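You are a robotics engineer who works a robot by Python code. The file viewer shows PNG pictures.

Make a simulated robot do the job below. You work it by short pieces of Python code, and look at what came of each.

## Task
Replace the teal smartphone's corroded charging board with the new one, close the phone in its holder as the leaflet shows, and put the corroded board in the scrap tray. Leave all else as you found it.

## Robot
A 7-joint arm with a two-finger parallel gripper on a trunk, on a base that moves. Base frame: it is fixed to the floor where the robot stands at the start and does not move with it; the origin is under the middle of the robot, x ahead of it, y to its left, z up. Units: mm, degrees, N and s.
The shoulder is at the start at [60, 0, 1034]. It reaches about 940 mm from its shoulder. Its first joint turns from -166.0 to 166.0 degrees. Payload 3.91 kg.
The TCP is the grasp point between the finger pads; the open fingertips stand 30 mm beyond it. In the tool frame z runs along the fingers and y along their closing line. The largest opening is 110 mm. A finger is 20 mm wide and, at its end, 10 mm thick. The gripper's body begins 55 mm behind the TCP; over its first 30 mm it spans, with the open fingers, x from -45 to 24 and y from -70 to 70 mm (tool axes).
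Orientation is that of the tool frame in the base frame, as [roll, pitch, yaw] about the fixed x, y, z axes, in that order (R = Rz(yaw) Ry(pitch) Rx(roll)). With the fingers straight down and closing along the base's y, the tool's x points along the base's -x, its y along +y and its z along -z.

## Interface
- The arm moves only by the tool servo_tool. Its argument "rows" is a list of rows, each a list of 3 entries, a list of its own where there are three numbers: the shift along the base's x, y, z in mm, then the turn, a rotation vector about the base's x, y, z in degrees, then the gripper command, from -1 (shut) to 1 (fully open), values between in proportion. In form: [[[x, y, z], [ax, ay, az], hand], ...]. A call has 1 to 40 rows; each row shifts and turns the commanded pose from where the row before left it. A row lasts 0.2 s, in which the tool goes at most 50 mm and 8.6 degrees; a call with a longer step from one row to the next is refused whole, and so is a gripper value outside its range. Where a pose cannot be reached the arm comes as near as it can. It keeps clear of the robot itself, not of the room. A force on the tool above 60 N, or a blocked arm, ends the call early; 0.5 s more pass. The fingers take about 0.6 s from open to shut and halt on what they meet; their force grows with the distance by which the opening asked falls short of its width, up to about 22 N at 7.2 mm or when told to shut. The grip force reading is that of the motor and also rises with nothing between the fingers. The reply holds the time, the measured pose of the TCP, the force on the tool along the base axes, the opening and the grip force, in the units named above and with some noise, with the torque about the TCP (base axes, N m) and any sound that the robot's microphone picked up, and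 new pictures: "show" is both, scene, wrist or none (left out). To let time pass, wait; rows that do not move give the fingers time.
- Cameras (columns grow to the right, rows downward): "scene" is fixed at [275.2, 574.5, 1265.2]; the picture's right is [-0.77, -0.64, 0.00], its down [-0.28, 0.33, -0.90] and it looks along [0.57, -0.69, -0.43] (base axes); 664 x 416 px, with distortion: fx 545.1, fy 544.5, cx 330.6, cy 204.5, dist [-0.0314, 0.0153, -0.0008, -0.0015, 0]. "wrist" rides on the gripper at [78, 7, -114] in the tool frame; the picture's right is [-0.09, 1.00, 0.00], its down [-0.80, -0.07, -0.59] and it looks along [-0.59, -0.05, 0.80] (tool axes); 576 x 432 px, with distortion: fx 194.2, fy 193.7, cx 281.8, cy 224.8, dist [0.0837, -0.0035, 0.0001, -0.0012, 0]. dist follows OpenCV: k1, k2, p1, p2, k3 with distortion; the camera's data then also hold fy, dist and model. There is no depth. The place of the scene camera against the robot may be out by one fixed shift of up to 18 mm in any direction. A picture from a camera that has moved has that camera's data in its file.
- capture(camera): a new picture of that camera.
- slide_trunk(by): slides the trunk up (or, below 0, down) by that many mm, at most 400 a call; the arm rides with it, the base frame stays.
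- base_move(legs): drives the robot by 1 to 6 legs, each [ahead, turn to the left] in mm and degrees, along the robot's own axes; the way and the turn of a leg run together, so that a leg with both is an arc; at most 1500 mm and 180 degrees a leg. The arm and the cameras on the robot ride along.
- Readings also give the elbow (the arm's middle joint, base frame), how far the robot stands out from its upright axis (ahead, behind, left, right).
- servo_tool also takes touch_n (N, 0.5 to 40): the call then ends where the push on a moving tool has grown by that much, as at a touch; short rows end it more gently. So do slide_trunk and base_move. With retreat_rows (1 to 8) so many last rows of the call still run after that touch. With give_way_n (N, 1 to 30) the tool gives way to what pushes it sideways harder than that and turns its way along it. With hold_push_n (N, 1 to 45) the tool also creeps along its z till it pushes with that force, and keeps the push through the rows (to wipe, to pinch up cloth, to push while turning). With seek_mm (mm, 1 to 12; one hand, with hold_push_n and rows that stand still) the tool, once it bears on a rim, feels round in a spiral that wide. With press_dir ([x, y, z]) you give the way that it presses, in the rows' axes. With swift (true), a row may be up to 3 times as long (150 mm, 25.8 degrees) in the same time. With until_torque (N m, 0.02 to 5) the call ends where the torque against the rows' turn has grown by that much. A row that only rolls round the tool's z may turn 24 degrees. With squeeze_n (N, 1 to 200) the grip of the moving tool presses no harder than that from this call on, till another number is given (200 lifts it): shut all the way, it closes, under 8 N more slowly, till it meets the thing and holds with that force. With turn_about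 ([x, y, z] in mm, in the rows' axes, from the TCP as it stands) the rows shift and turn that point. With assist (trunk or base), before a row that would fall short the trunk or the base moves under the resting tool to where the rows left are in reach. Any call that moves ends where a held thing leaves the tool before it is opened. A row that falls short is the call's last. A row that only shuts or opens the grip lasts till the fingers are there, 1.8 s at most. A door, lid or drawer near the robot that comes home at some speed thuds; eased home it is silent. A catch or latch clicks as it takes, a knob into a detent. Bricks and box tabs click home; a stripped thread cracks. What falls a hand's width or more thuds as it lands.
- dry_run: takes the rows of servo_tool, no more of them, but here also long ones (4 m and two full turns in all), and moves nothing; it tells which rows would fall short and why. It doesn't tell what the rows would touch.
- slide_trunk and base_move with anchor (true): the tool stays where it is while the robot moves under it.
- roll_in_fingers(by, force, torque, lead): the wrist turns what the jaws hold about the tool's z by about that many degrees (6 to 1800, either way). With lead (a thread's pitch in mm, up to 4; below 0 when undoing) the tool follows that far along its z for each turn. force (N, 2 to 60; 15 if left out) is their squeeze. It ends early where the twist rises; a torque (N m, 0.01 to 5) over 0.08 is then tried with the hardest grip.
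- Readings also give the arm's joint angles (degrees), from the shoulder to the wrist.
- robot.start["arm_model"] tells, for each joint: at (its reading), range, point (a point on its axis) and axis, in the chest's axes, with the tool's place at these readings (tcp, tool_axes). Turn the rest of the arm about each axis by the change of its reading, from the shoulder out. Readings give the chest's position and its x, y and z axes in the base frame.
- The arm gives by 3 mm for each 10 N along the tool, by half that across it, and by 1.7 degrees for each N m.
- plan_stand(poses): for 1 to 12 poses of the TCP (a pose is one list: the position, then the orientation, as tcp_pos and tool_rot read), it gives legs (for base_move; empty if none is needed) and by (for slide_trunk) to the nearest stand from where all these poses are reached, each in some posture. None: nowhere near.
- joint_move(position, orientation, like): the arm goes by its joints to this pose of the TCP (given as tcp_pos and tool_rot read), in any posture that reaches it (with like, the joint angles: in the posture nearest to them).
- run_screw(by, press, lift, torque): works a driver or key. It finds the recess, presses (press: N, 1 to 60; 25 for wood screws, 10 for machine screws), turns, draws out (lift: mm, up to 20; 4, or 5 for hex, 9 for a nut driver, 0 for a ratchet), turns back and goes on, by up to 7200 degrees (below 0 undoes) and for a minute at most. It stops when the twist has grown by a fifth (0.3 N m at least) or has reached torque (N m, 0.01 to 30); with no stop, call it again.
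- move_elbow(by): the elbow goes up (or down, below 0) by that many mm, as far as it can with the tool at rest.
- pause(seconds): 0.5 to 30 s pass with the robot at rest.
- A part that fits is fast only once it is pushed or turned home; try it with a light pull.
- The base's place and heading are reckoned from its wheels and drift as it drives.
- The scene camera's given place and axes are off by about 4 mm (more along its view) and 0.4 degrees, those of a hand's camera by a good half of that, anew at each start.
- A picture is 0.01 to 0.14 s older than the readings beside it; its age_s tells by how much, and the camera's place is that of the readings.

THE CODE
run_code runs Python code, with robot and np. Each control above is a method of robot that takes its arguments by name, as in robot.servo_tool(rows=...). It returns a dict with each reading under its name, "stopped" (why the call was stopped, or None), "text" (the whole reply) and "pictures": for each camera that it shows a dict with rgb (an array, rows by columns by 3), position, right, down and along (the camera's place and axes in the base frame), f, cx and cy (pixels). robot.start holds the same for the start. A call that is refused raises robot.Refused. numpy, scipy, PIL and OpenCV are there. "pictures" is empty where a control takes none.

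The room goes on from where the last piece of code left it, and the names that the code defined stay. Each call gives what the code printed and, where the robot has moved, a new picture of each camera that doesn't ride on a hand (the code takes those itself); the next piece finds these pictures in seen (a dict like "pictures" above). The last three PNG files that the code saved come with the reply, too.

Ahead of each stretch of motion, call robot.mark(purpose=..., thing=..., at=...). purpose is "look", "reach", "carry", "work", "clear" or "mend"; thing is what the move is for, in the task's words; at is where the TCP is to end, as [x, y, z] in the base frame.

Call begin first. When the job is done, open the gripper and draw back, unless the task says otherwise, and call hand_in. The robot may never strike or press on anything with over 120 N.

Request:
begin()

```text
The code runs in /workdir/runs/start0.
time: 0.0
tcp_pos: [409.6, -236.2, 1007.7]
tool_rot: [180.0, 0.1, -180.0]
contact_force: [0.2, 0.4, 0.9]
ft_torque: [0.02, -0.02, 0.0]
opening: 110.3
grip_force: 0.0
joint angles: [29.5, 12.8, -5.3, 114.9, 1.5, 52.4, -35.5]
elbow: [162.4, -59.8, 1395.9]
trunk travel left (down, up): [-479.0, 131.0]
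robot x, y, heading: [-4.0, -1.0, 0.1]
stands out: [467.0, 250.0, 258.0, 306.0]
chest position: [1.0, 0.2, 1034.1]
chest axes: [[1.0, 0.0, 0.0], [0.0, 1.0, 0.0], [0.0, 0.0, 1.0]]
at 0 s; pictures: scene
```

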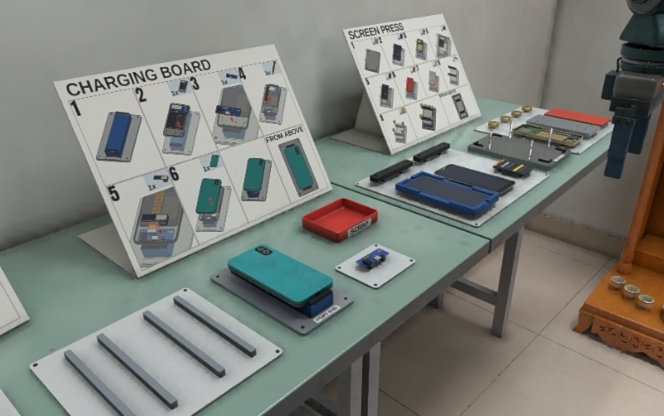

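```python
import numpy as np, cv2
from PIL import Image
print(robot.start.keys())
print(robot.start['arm_model'])
s=robot.capture(camera='scene'); w=robot.capture(camera='wrist')
print(s['text']); print(w['text'])
S=s['pictures']['scene']; W=w['pictures']['wrist']
print({k:v for k,v in S.items() if k!='rgb'}); print({k:v for k,v in W.items() if k!='rgb'})
def crop(P,box,k,name):
    im=Image.fromarray(P['rgb'] if isinstance(P,dict) else P).crop(box); im=im.resize((int(im.width*k),int(im.height*k)),Image.LANCZOS); im.save(name)
crop(S,(40,30,340,290),4,'a.png'); crop(S,(190,190,430,350),5,'b.png'); crop(W,(0,0,576,432),2,'c.png')
```

```text
dict_keys(['stopped', 'text', 'time', 'tcp_pos', 'tool_rot', 'contact_force', 'ft_torque', 'opening', 'grip_force', 'joint angles', 'elbow', 'trunk travel left (down, up)', 'robot x, y, heading', 'stands out', 'chest position', 'chest axes', 'pictures', 'arm_model'])
{'at': [29.49, 12.84, -5.25, 114.86, 1.47, 52.36, -35.51], 'range': [[-164.0, 164.0], [-84.0, 118.0], [-147.0, 147.0], [2.0, 147.0], [-164.0, 164.0], [-115.0, 115.0], [-172.0, 172.0]], 'point': [[60.0, 0.0, -159.9], [60.0, 0.0, 0.1], [82.0, -12.5, 111.2], [163.7, -62.7, 362.2], [255.3, -126.8, 323.7], [408.7, -236.3, 178.4], [408.7, -236.3, 108.4]], 'axis': [[0.0, 0.0, -1.0], [0.4922, 0.8705, 0.0], [0.1934, -0.1094, 0.975], [0.5679, 0.8228, -0.0203], [0.6445, -0.4599, -0.6107], [0.5809, 0.814, 0.0], [0.0, 0.0, -1.0]], 'slides': [False, False, False, False, False, False, False], 'tcp': [408.7, -236.2, -26.6], 'tool_axes': [[-1.0, 0.0001, 0.0], [0.0001, 1.0, 0.0], [0.0, 0.0, -1.0]]}
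taken
taken
{'position': array([ 275.2,  574.5, 1265.2]), 'right': array([-0.7707, -0.6372,  0.    ]), 'down': array([-0.2764,  0.3343, -0.901 ]), 'along': array([ 0.5741, -0.6944, -0.4338]), 'f': 545.1, 'cx': 330.6, 'cy': 204.5, 'fy': 544.5, 'dist': array([-0.0314,  0.0153, -0.0008, -0.0015,  0.    ]), 'model': 'radial', 'age_s': 0.037}
{'position': array([ 331. , -230. , 1121.6]), 'right': array([ 8.86e-02,  9.96e-01, -6.00e-04]), 'down': array([ 0.8018, -0.071 ,  0.5933]), 'along': array([ 0.5909, -0.0531, -0.8049]), 'f': 194.2, 'cx': 281.8, 'cy': 224.8, 'fy': 193.7, 'dist': array([ 0.0837, -0.0035,  0.0001, -0.0012,  0.    ]), 'model': 'radial', 'age_s': 0.026}
at 0 s; pictures: a.png, b.png, c.png
```

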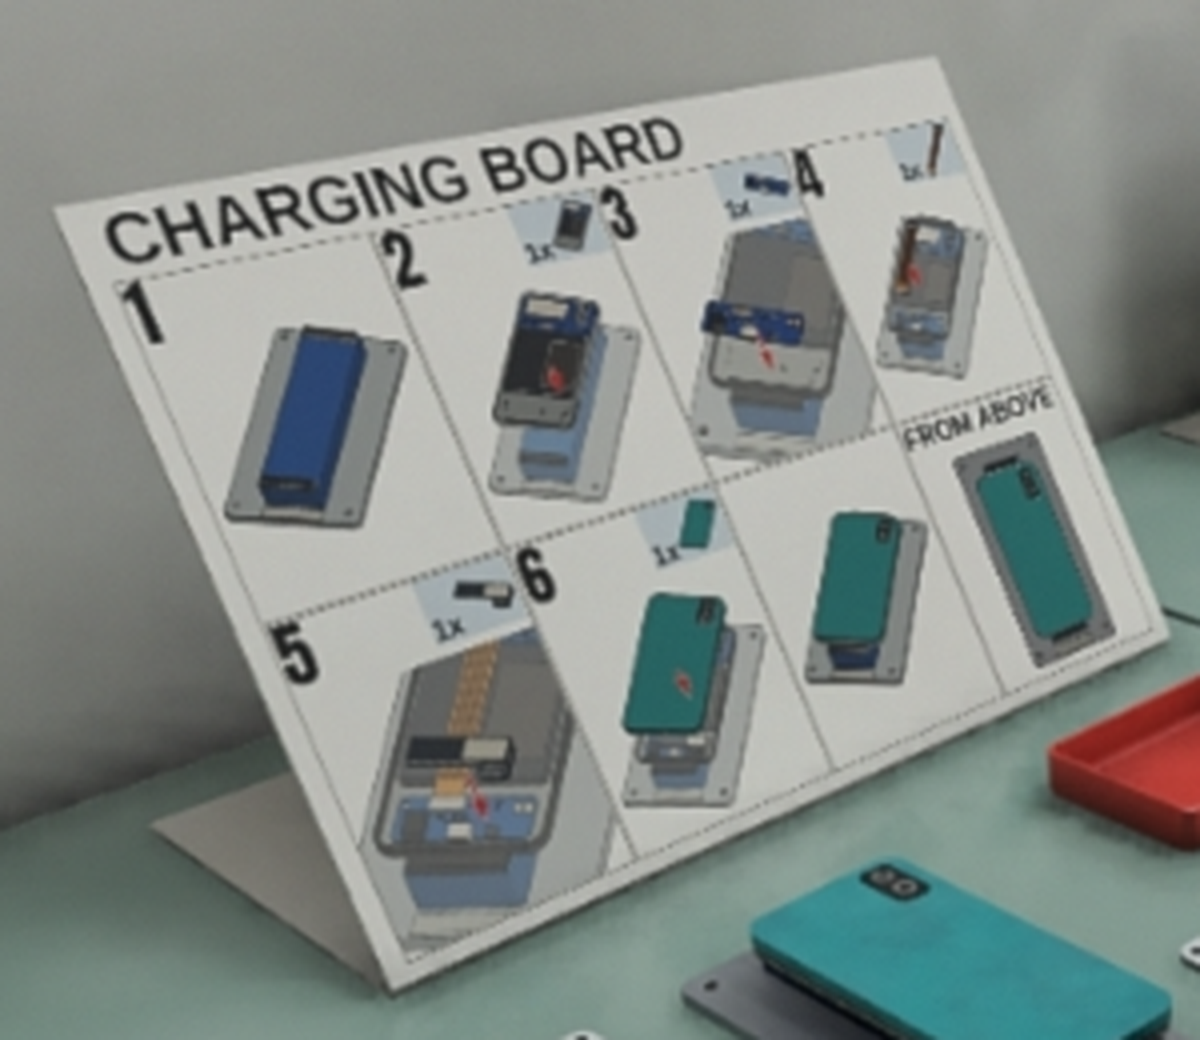

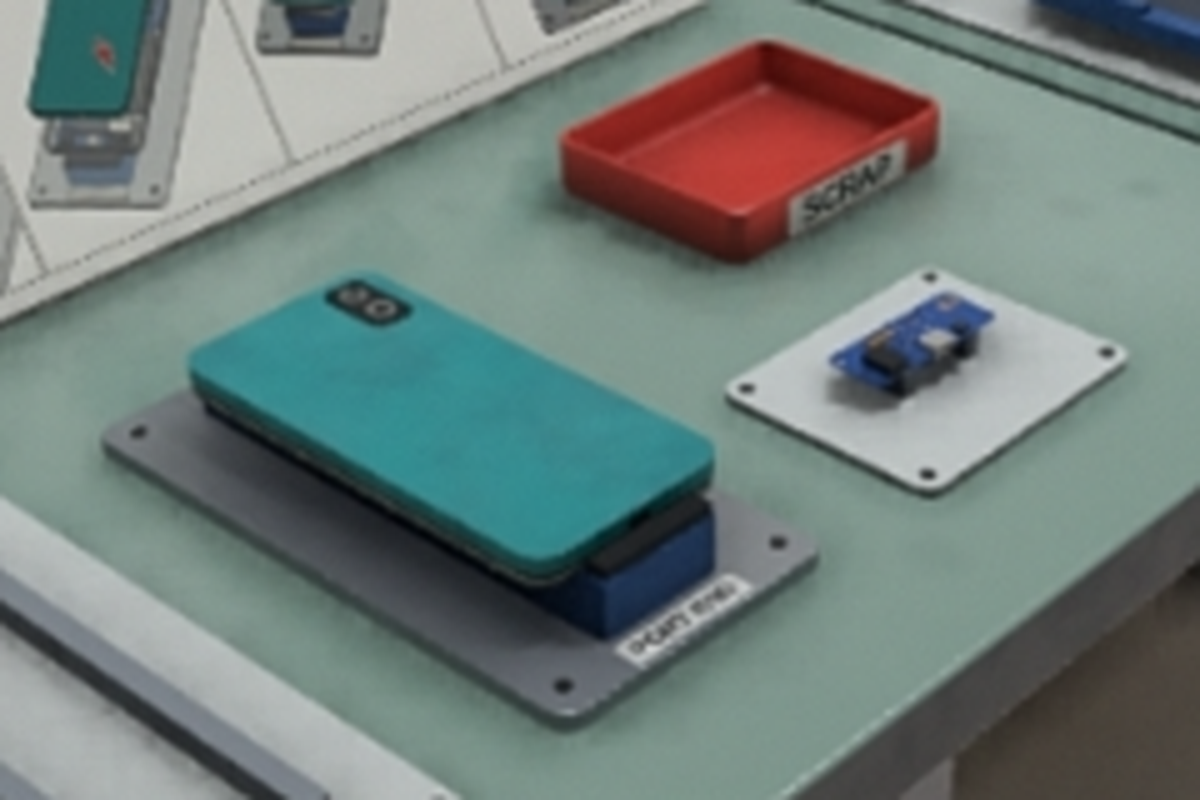

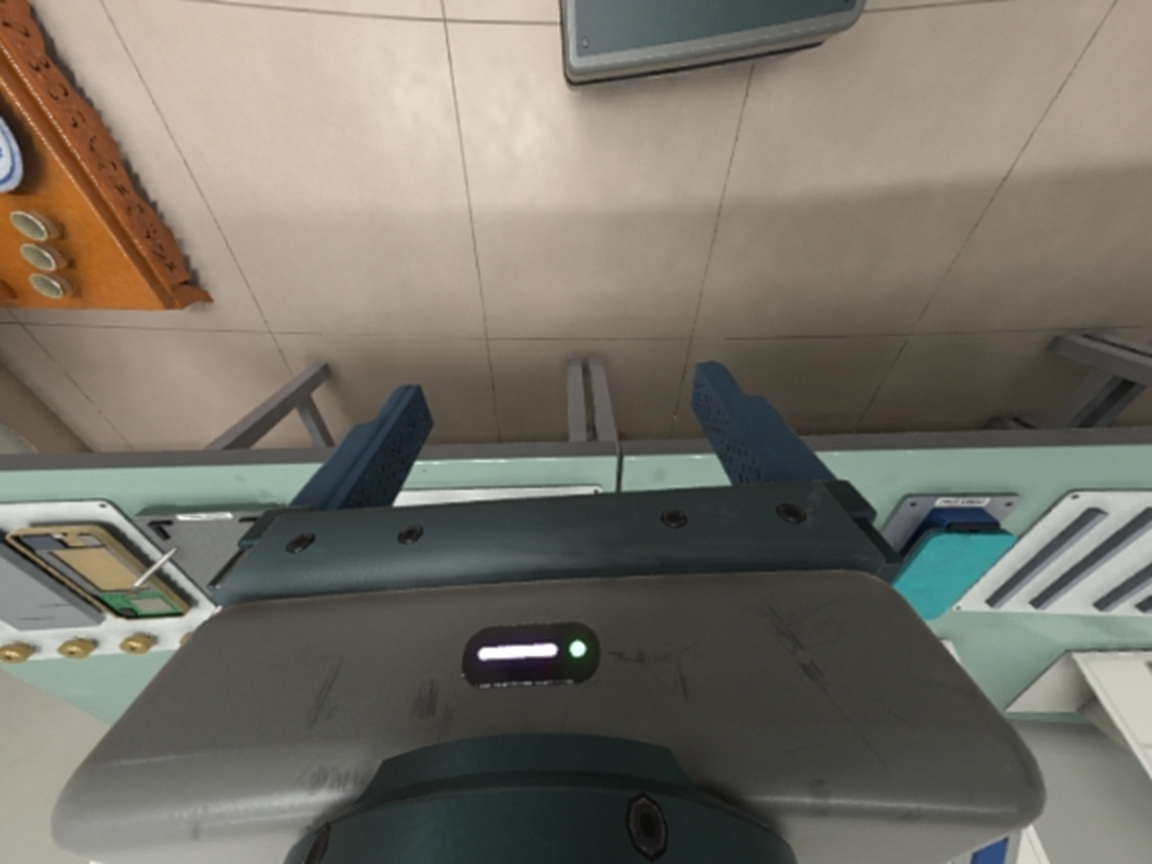

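```python
def avg(cam,n=12):
    L=[robot.capture(camera=cam)['pictures'][cam] for i in range(n)]
    P=dict(L[-1]); P['rgb']=np.clip(np.mean([l['rgb'].astype(float) for l in L],0)+.5,0,255).astype(np.uint8)
    for k in ('position','right','down','along'): P[k]=np.mean([l[k] for l in L],0)
    return P
def Kd(P): return np.array([[P['f'],0,P['cx']],[0,P['fy'],P['cy']],[0,0,1.]]),np.array(P['dist'],float)
def Rc(P): return np.array([P['right'],P['down'],P['along']]).T
def ray(P,u,v):
    K,d=Kd(P); x=cv2.undistortPointsIter(np.array([[[u,v]]],float),K,d,None,None,(3,100,1e-9))[0,0]
    r=Rc(P)@np.array([x[0],x[1],1]); return r/np.linalg.norm(r)
def onz(P,u,v,z):
    r=ray(P,u,v); return P['position']+r*(z-P['position'][2])/r[2]
def proj(P,X):
    K,d=Kd(P); X=np.atleast_2d(np.array(X,float)); Xc=(X-P['position'])@Rc(P)
    return cv2.projectPoints(Xc,np.zeros(3),np.zeros(3),K,d)[0][:,0]
def tri(obs):
    A=np.zeros((3,3));b=np.zeros(3);rs=[]
    for P,u,v in obs:
        r=ray(P,u,v);M=np.eye(3)-np.outer(r,r);A+=M;b+=M@P['position'];rs.append((M,P['position']))
    X=np.linalg.solve(A,b); return X,[round(float(np.linalg.norm(M@(X-p))),2) for M,p in rs]
np.set_printoptions(precision=2,suppress=True)
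S0=avg('scene',24); W0=avg('wrist',12)
crop(S0,(150,55,300,155),8,'a.png'); crop(S0,(100,150,250,280),8,'b.png'); crop(W0,(416,220,576,330),8,'c.png')
```

```text
at 0 s; pictures: a.png, b.png, c.png
```

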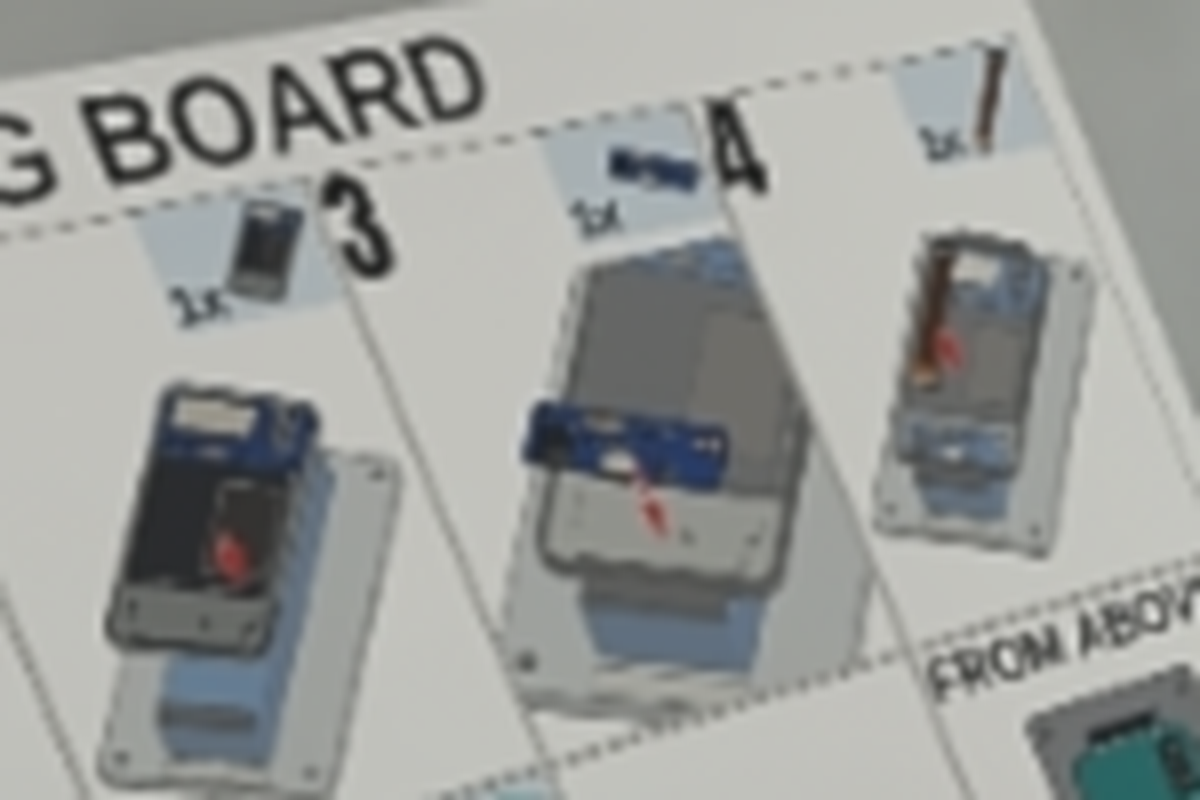

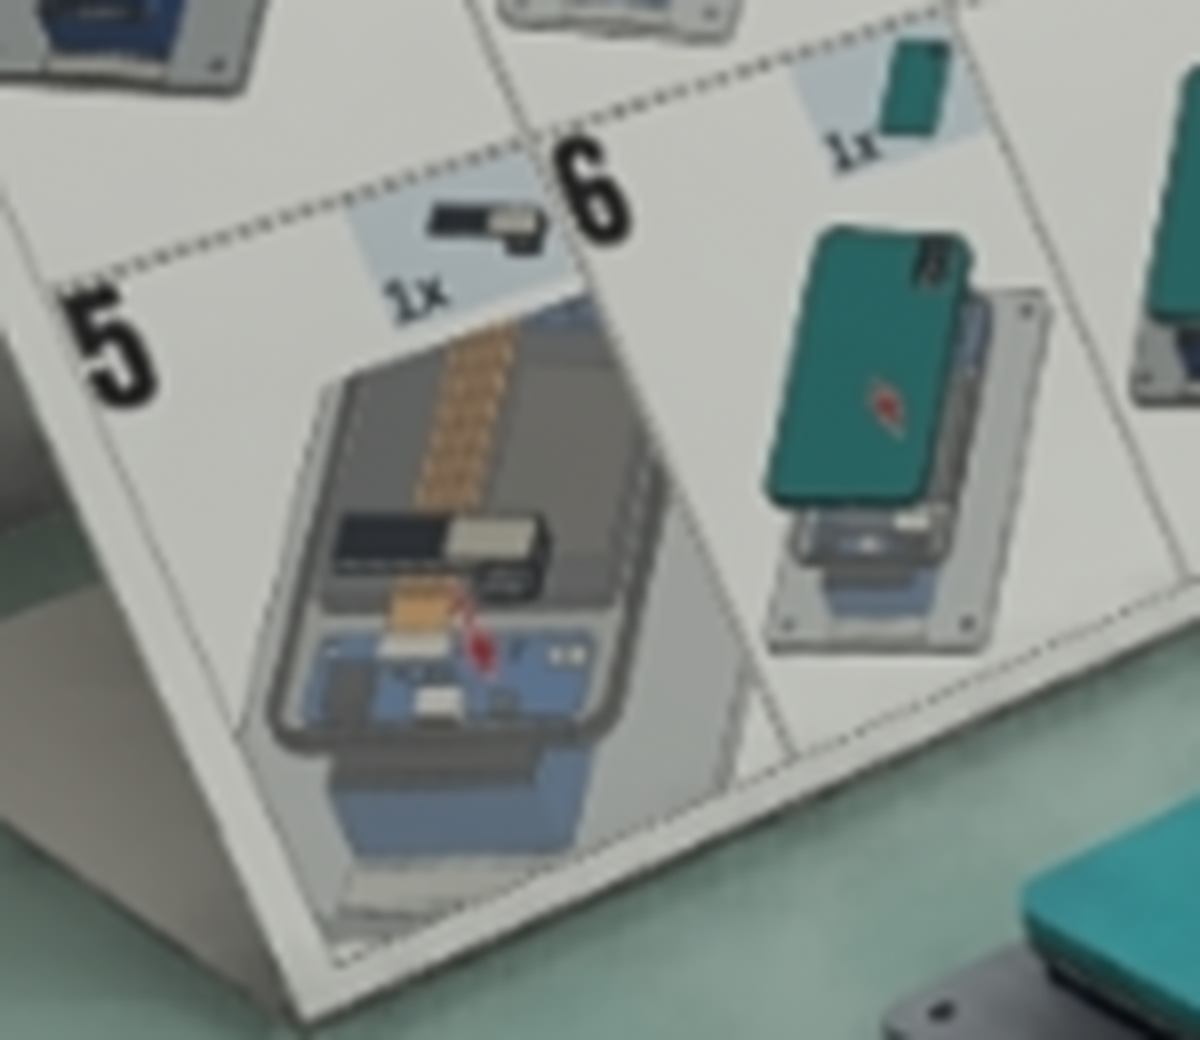

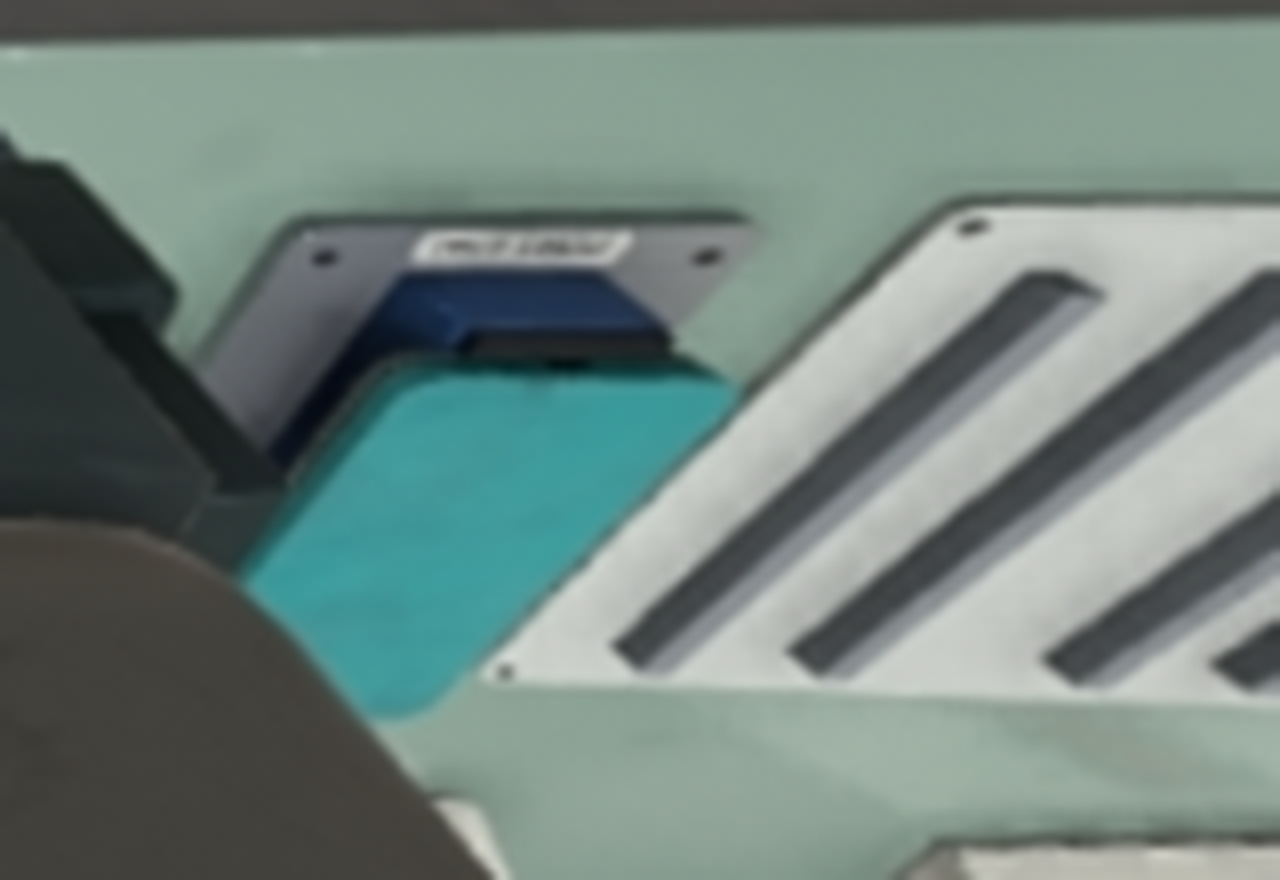

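```python
def px(box,k,u,v): return (box[0]+u/k-.5, box[1]+v/k-.5)
bs=(190,190);bw=(416,220)
print(tri([(S0,*px(bs,5,564,686)),(W0,*px(bw,8,707,257))]))
print(tri([(S0,*px(bs,5,778,543)),(W0,*px(bw,8,324,257))]))
print(tri([(S0,277,350.7),(W0,*px(bw,8,972,227))]))
print(tri([(S0,185,290.5),(W0,*px(bw,8,505,671))]))
def ortho(P,z,x0,x1,y0,y1,k,name=None,grid=10):
    # up=+x, left=+y
    xs=x1-(np.arange(int((x1-x0)*k))+.5)/k; ys=y1-(np.arange(int((y1-y0)*k))+.5)/k
    X,Y=np.meshgrid(xs,ys,indexing='ij'); Xc=(np.stack([X,Y,np.full_like(X,z)],-1)-P['position'])@Rc(P)
    a=Xc[...,0]/Xc[...,2];b=Xc[...,1]/Xc[...,2];r2=a*a+b*b;k1,k2,p1,p2,k3=P['dist']
    f=1+k1*r2+k2*r2**2+k3*r2**3
    u=P['f']*(a*f+2*p1*a*b+p2*(r2+2*a*a))+P['cx'];v=P['fy']*(b*f+p1*(r2+2*b*b)+2*p2*a*b)+P['cy']
    im=cv2.remap(P['rgb'],u.astype(np.float32),v.astype(np.float32),cv2.INTER_CUBIC)
    if grid:
        for x in np.arange(np.ceil(x0/grid)*grid,x1,grid):
            r=int((x1-x)*k); cv2.line(im,(0,r),(10,r),(255,255,0),1); cv2.putText(im,'%g'%x,(12,r+4),0,.4,(255,255,0),1)
            for y in np.arange(np.ceil(y0/grid)*grid,y1,grid): cv2.circle(im,(int((y1-y)*k),r),1,(255,255,0),-1)
        for y in np.arange(np.ceil(y0/grid)*grid,y1,grid):
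            c=int((y1-y)*k); cv2.line(im,(c,0),(c,10),(255,255,0),1); cv2.putText(im,'%g'%y,(c-12,22),0,.4,(255,255,0),1)
    if name: Image.fromarray(im).save(name)
    return im
crop(S0,(20,270,300,416),4,'b.png')
```

```text
(array([652.95, 171.67, 825.96]), [2.42, 2.42])
(array([648.25,  89.76, 826.32]), [3.05, 3.05])
(array([648.12, 222.22, 823.66]), [2.13, 2.13])
(array([838.26, 213.83, 821.39]), [2.45, 2.45])
at 0 s; pictures: b.png
```

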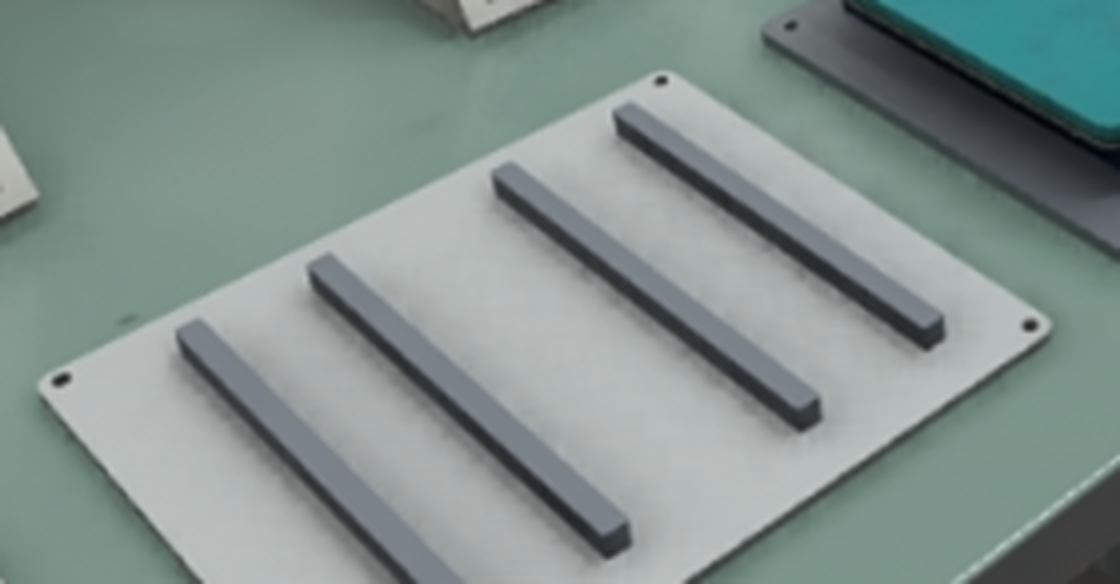

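```python
ortho(S0,824,560,960,-200,520,1.8,'a.png',40)
ortho(S0,858,620,860,40,220,5,'b.png',20)
poses=[[740,128,880,180,0,180],[680,128,880,180,0,180],[680,128,880,180,0,90],[740,400,865,180,0,180],[740,280,865,180,0,180],[780,-50,870,180,0,180],[680,0,870,180,0,180],[740,128,1000,180,0,180]]
print(robot.plan_stand(poses=poses))
```

```text
{'stopped': None, 'text': 'legs: [[0.0, 18.4], [237.2, 0.0], [0.0, -18.4]]\nby: 0.0', 'legs': [[0.0, 18.4], [237.2, 0.0], [0.0, -18.4]], 'by': 0.0, 'pictures': {}}
at 0 s; pictures: scene, a.png, b.png
```

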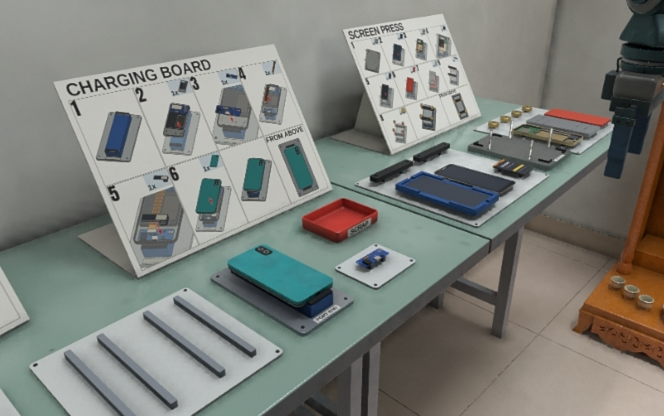

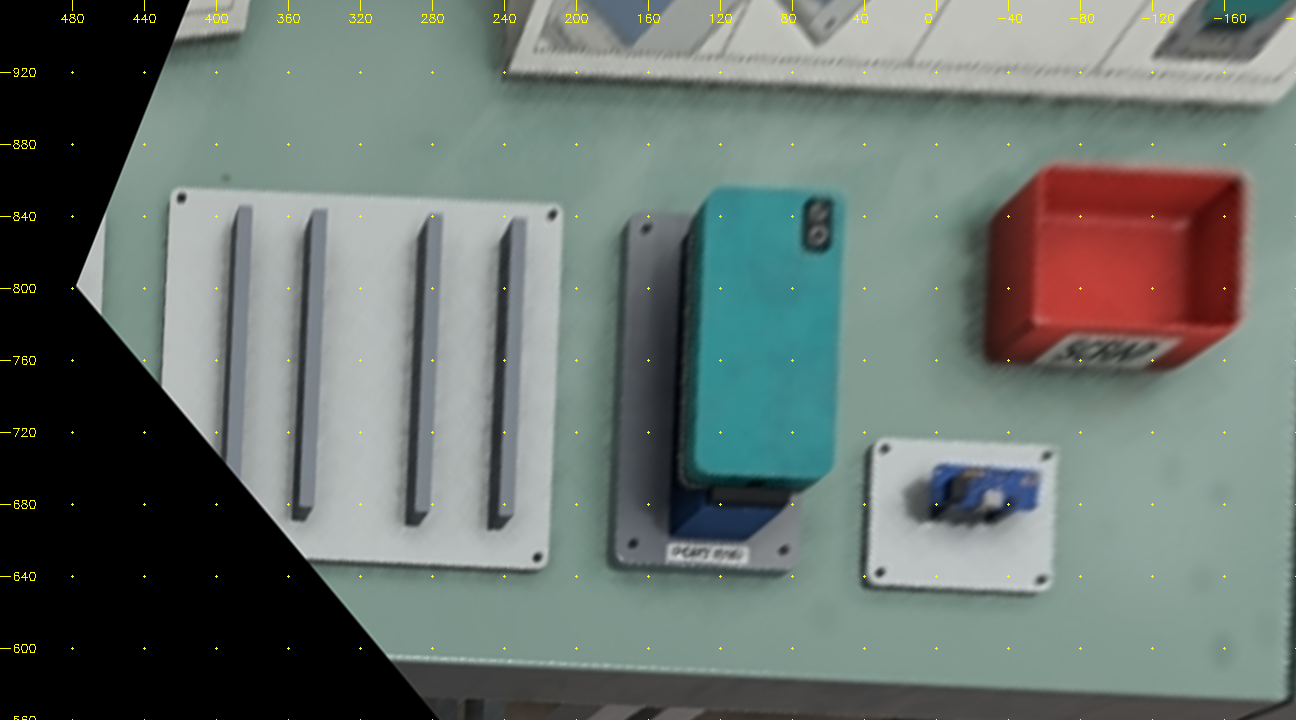

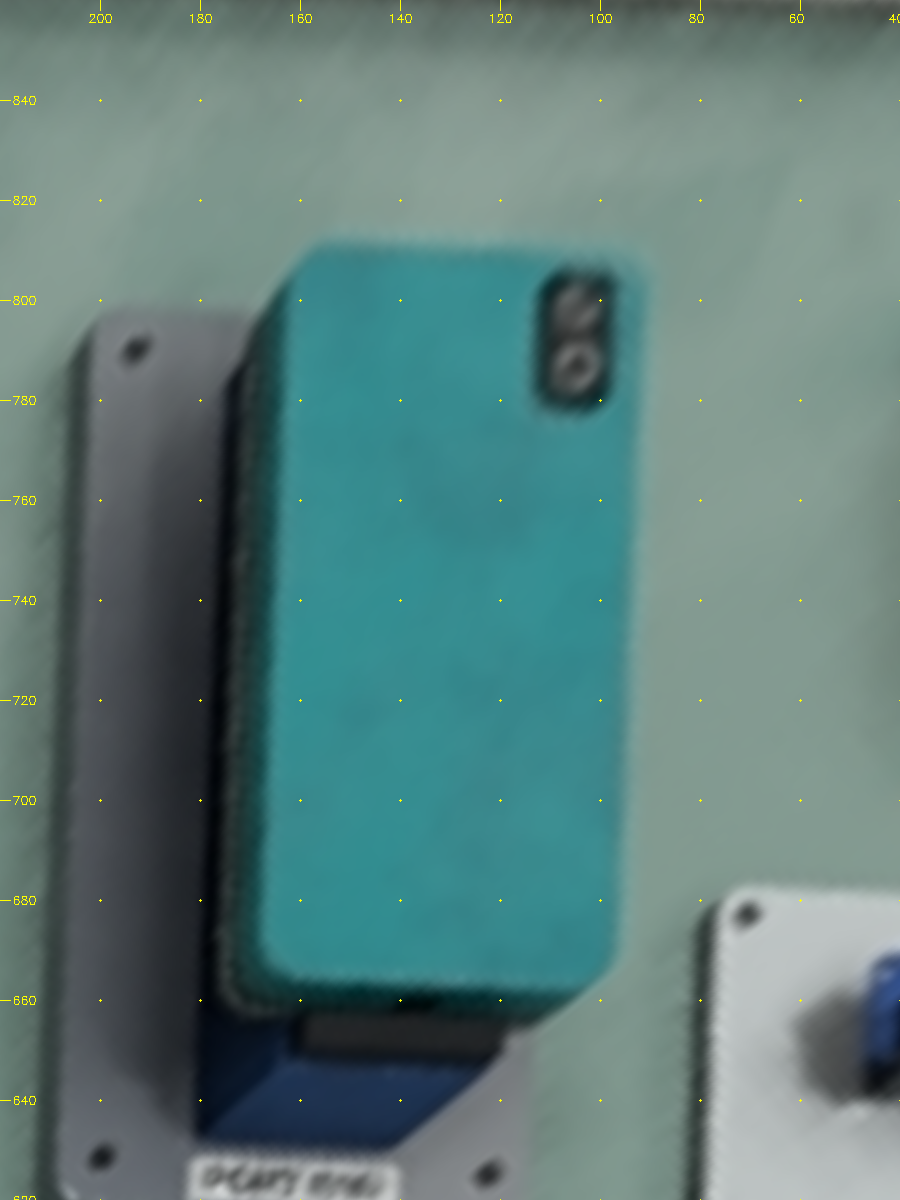

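```python
robot.mark(purpose='reach',thing='teal smartphone back cover',at=[600,-236,1008])
r=robot.base_move(legs=[[190,0]]); print(r['text'])
W1=avg('wrist',10); crop(W1,(0,0,576,432),2,'a.png')
crop(W1,(160,170,420,270),5,'b.png')
```

```text
time: 1.8
tcp_pos: [595.1, -236.1, 1007.1]
tool_rot: [180.0, 0.1, 179.9]
contact_force: [0.6, -0.3, 0.3]
ft_torque: [0.0, 0.01, 0.01]
opening: 110.3
grip_force: 0.1
joint angles: [29.5, 12.8, -5.3, 114.9, 1.5, 52.4, -35.5]
elbow: [349.3, -61.9, 1394.4]
trunk travel left (down, up): [-479.0, 131.0]
robot x, y, heading: [186.9, 1.6, -0.1]
stands out: [468.0, 250.0, 258.0, 306.0]
chest position: [185.8, 1.3, 1034.5]
chest axes: [[1.0, -0.0008, -0.0003], [0.0008, 1.0, 0.0], [0.0003, 0.0, 1.0]]
at 2 s; pictures: scene, a.png, b.png
```

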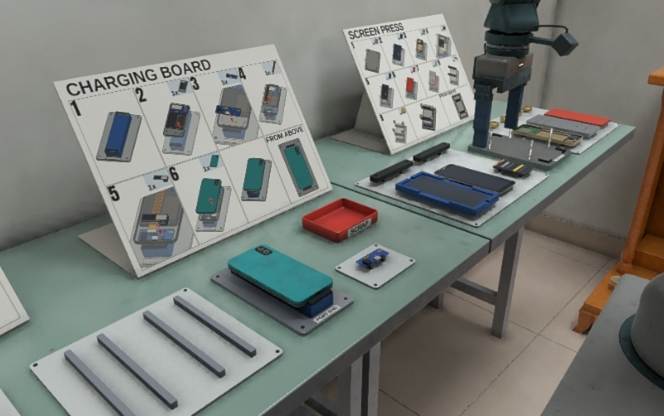

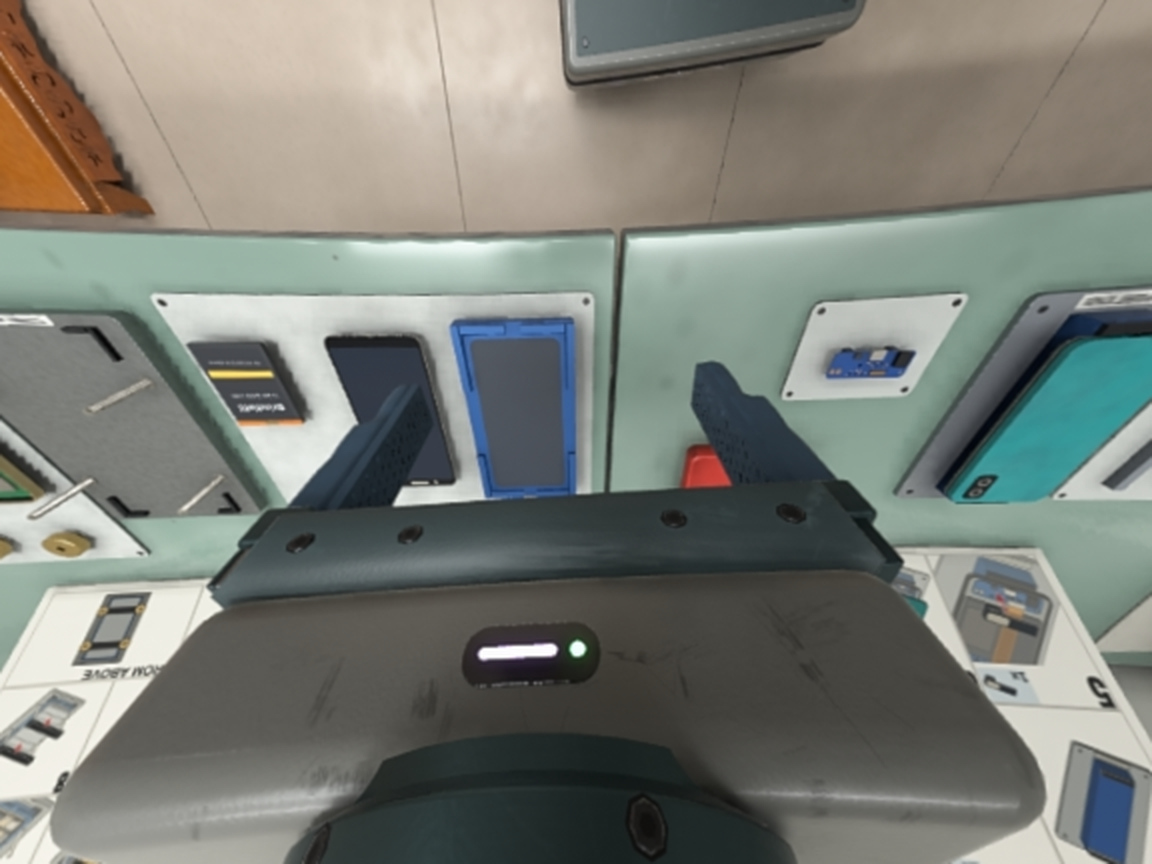

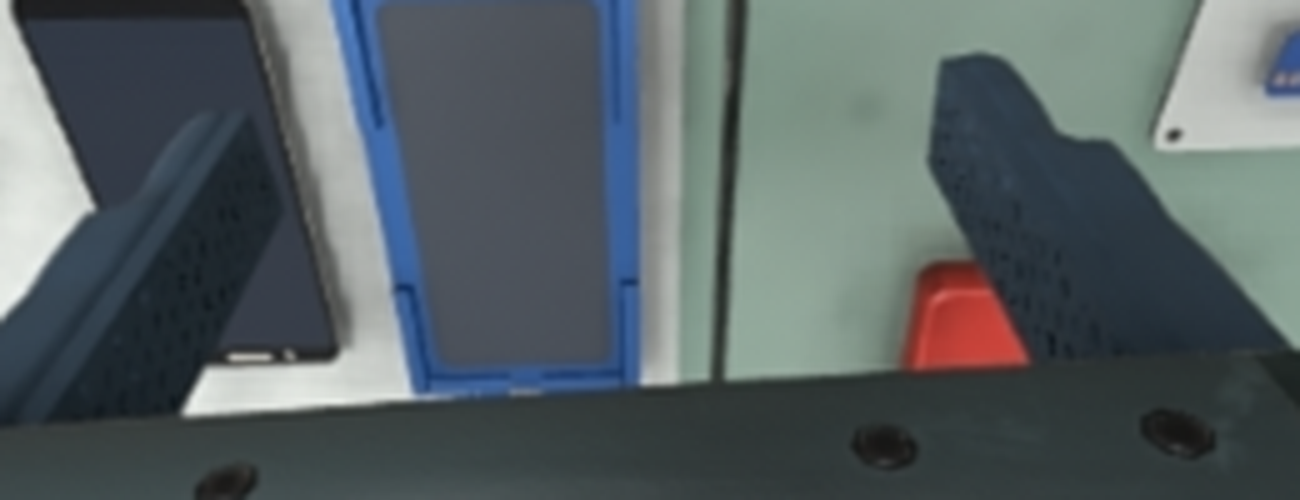

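```python
from scipy.spatial.transform import Rotation as Ro
from scipy.interpolate import PchipInterpolator
last=r
LOG=[]
def Rt(yaw,pitch=0,roll=0):
    # fingers down; yaw = turn from the start orientation about z; pitch, roll about the turned y, x
    return Ro.from_euler('z',yaw,degrees=True)*Ro.from_euler('xy',[roll,pitch],degrees=True)*Ro.from_euler('xyz',[180,0,180],degrees=True)
def brief(r):
    print('t',r['time'],'pos',r['tcp_pos'],'rot',r['tool_rot'],'F',r['contact_force'],'T',r['ft_torque'],'open',r['opening'],'grip',r['grip_force'],'stopped',r['stopped'])
    std=('time','tcp_pos','tool_rot','contact_force','ft_torque','opening','grip_force','joint angles','elbow','trunk travel','robot x','stands out','chest')
    for l in r['text'].split('\n'):
        if not l.startswith(std): print('   >',l)
def servo(rows,**kw):
    global last
    last=robot.servo_tool(rows=rows,**kw); LOG.append(last); brief(last); return last
def hcmd(mm): return float(np.clip(mm/55-1,-1,1))
HAND=1.0
def path_rows(p0,R0,pts,R1,h0,h1,v=180,blend=25,wmax=35,rot_span=(0,1),hand_span=(0,1)):
    P=[np.array(p0,float)]+[np.array(p,float) for p in pts]
    Q=[P[0]]
    for i in range(1,len(P)-1):
        a=P[i]-P[i-1];b=P[i+1]-P[i];la,lb=np.linalg.norm(a),np.linalg.norm(b)
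        A=P[i]-a/la*min(blend,la*.5);B=P[i]+b/lb*min(blend,lb*.5)
        Q+=[(1-t)**2*A+2*t*(1-t)*P[i]+t*t*B for t in np.linspace(0,1,12)]
    Q.append(P[-1]);Q=np.array(Q);s=np.r_[0,np.cumsum(np.linalg.norm(np.diff(Q,axis=0),axis=1)+1e-9)]
    rv=(R1*R0.inv()).as_rotvec(degrees=True)
    T=max(s[-1]/v,np.linalg.norm(rv)/wmax/(rot_span[1]-rot_span[0]))*1.5
    n=int(np.clip(np.ceil(T/.2),2,40));t=np.linspace(0,1,n+1);u=3*t*t-2*t**3
    X=np.stack([np.interp(u*s[-1],s,Q[:,k]) for k in range(3)],1)
    ur=np.clip((u-rot_span[0])/(rot_span[1]-rot_span[0]),0,1);uh=np.clip((u-hand_span[0])/(hand_span[1]-hand_span[0]),0,1)
    return [[(X[i+1]-X[i]).tolist(),(rv*(ur[i+1]-ur[i])).tolist(),float(h1 if uh[i+1]>0 else h0)] for i in range(n)]
def cur():
    return np.array(last['tcp_pos'],float),Ro.from_euler('xyz',last['tool_rot'],degrees=True)
def go(pts,R1=None,hand=None,v=180,blend=25,rot_span=(0,1),hand_span=(0,1),start=None,**kw):
    global HAND
    p0,R0=cur() if start is None else start
    h1=HAND if hand is None else hand
    rows=path_rows(p0,R0,pts,R0 if R1 is None else R1,HAND,h1,v,blend,rot_span=rot_span,hand_span=hand_span)
    r=servo(rows,**kw);HAND=h1;return r
VIEWS={}
def look(name,n=12):
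    P=avg('wrist',n);P['reading']=last;P['S']=avg('scene',n);VIEWS[name]=P;return P
W1['reading']=r;W1['S']=avg('scene',10);VIEWS['W1']=W1
for i in range(4):
    c=robot.capture(camera='wrist');p=c['pictures']['wrist'];print(c.keys(),p['position'],p['right']*100,p['along']*100)
robot.mark(purpose='reach',thing='teal smartphone back cover',at=[735,128,935])
go([[680,10,965]],Rt(-2.3))
W2=look('W2');crop(W2,(0,0,576,432),2,'a.png')
```

```text
dict_keys(['stopped', 'text', 'taken', 'pictures']) [ 516.8 -227.5 1121.1] [ 8.85 99.6   0.02] [ 59.16  -5.24 -80.45]
dict_keys(['stopped', 'text', 'taken', 'pictures']) [ 516.8 -227.5 1121.1] [ 8.85 99.6   0.02] [ 59.16  -5.24 -80.45]
dict_keys(['stopped', 'text', 'taken', 'pictures']) [ 516.8 -227.5 1121.1] [ 8.85 99.6   0.02] [ 59.16  -5.24 -80.45]
dict_keys(['stopped', 'text', 'taken', 'pictures']) [ 516.8 -227.5 1121.1] [ 8.85 99.6   0.02] [ 59.16  -5.24 -80.45]
t 4.5 pos [679.0, 9.6, 966.6] rot [179.8, -0.1, 177.6] F [1.0, 0.3, 0.3] T [0.03, -0.03, 0.02] open 110.3 grip 0.1 stopped None
   > joints allow a turn about the tool's z of: [230.0, -230.0]
at 4 s; pictures: scene, a.png
```

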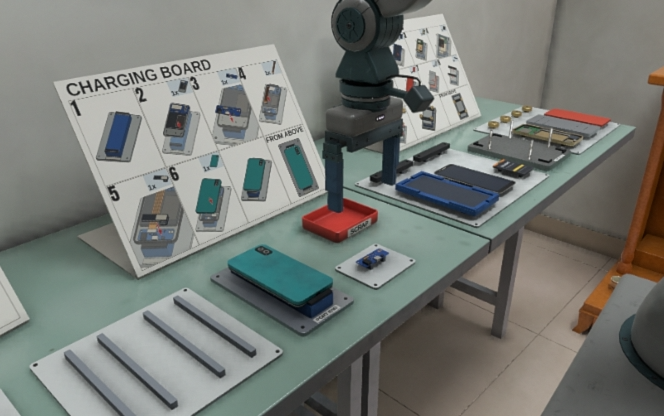

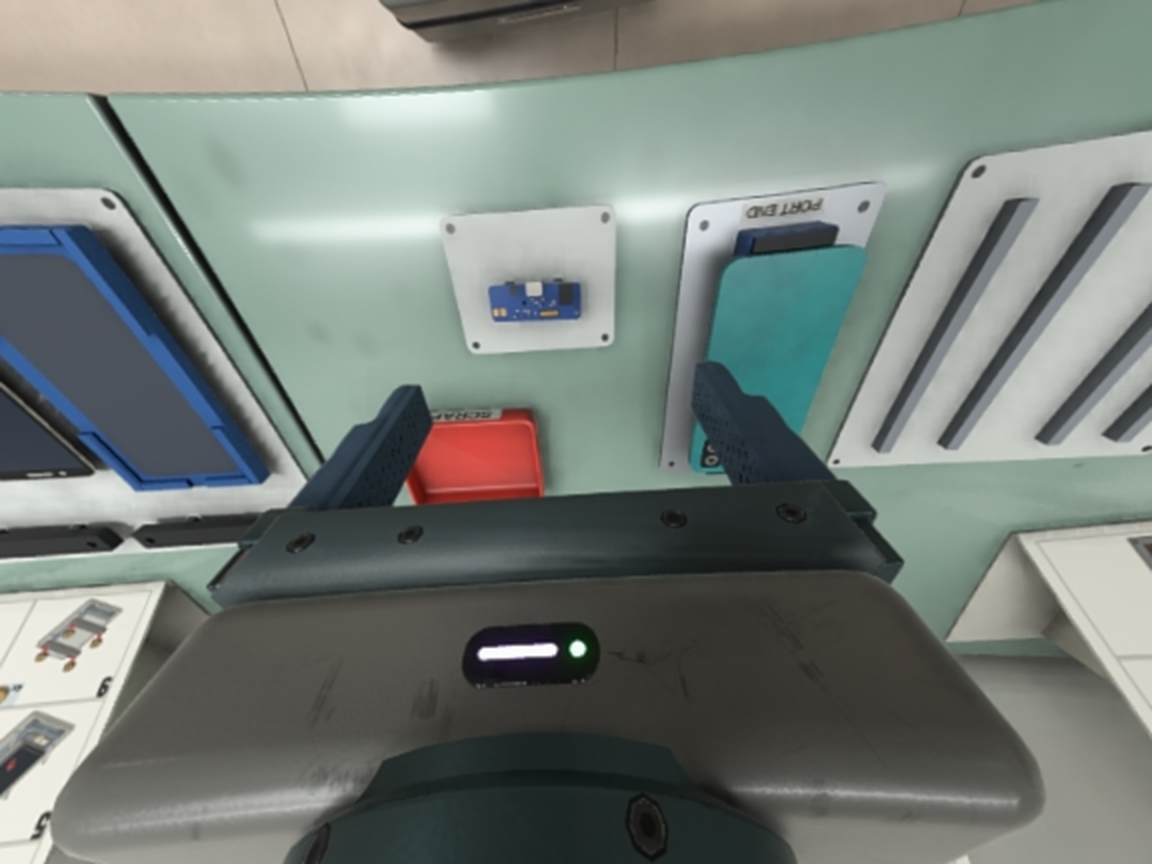

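```python
CMD=(np.array([680,10,965.]),Rt(-2.3))
go([[735,128,925]],Rt(-2.3),hand=hcmd(92),start=CMD); CMD=(np.array([735,128,925.]),Rt(-2.3))
W3=look('W3');crop(W3,(0,0,576,432),2,'a.png');crop(W3,(170,50,400,270),5,'b.png')
print(W3['position'],W2['position'])
```

```text
t 6.1 pos [734.5, 129.1, 923.5] rot [179.9, -0.1, 177.6] F [-0.4, -0.2, 0.4] T [-0.03, 0.0, 0.03] open 91.9 grip 0.0 stopped None
   > joints allow a turn about the tool's z of: [200.0, -240.0]
[ 656.6  138.2 1037.4] [ 601.4   19.9 1079.7]
at 6 s; pictures: scene, a.png, b.png
```

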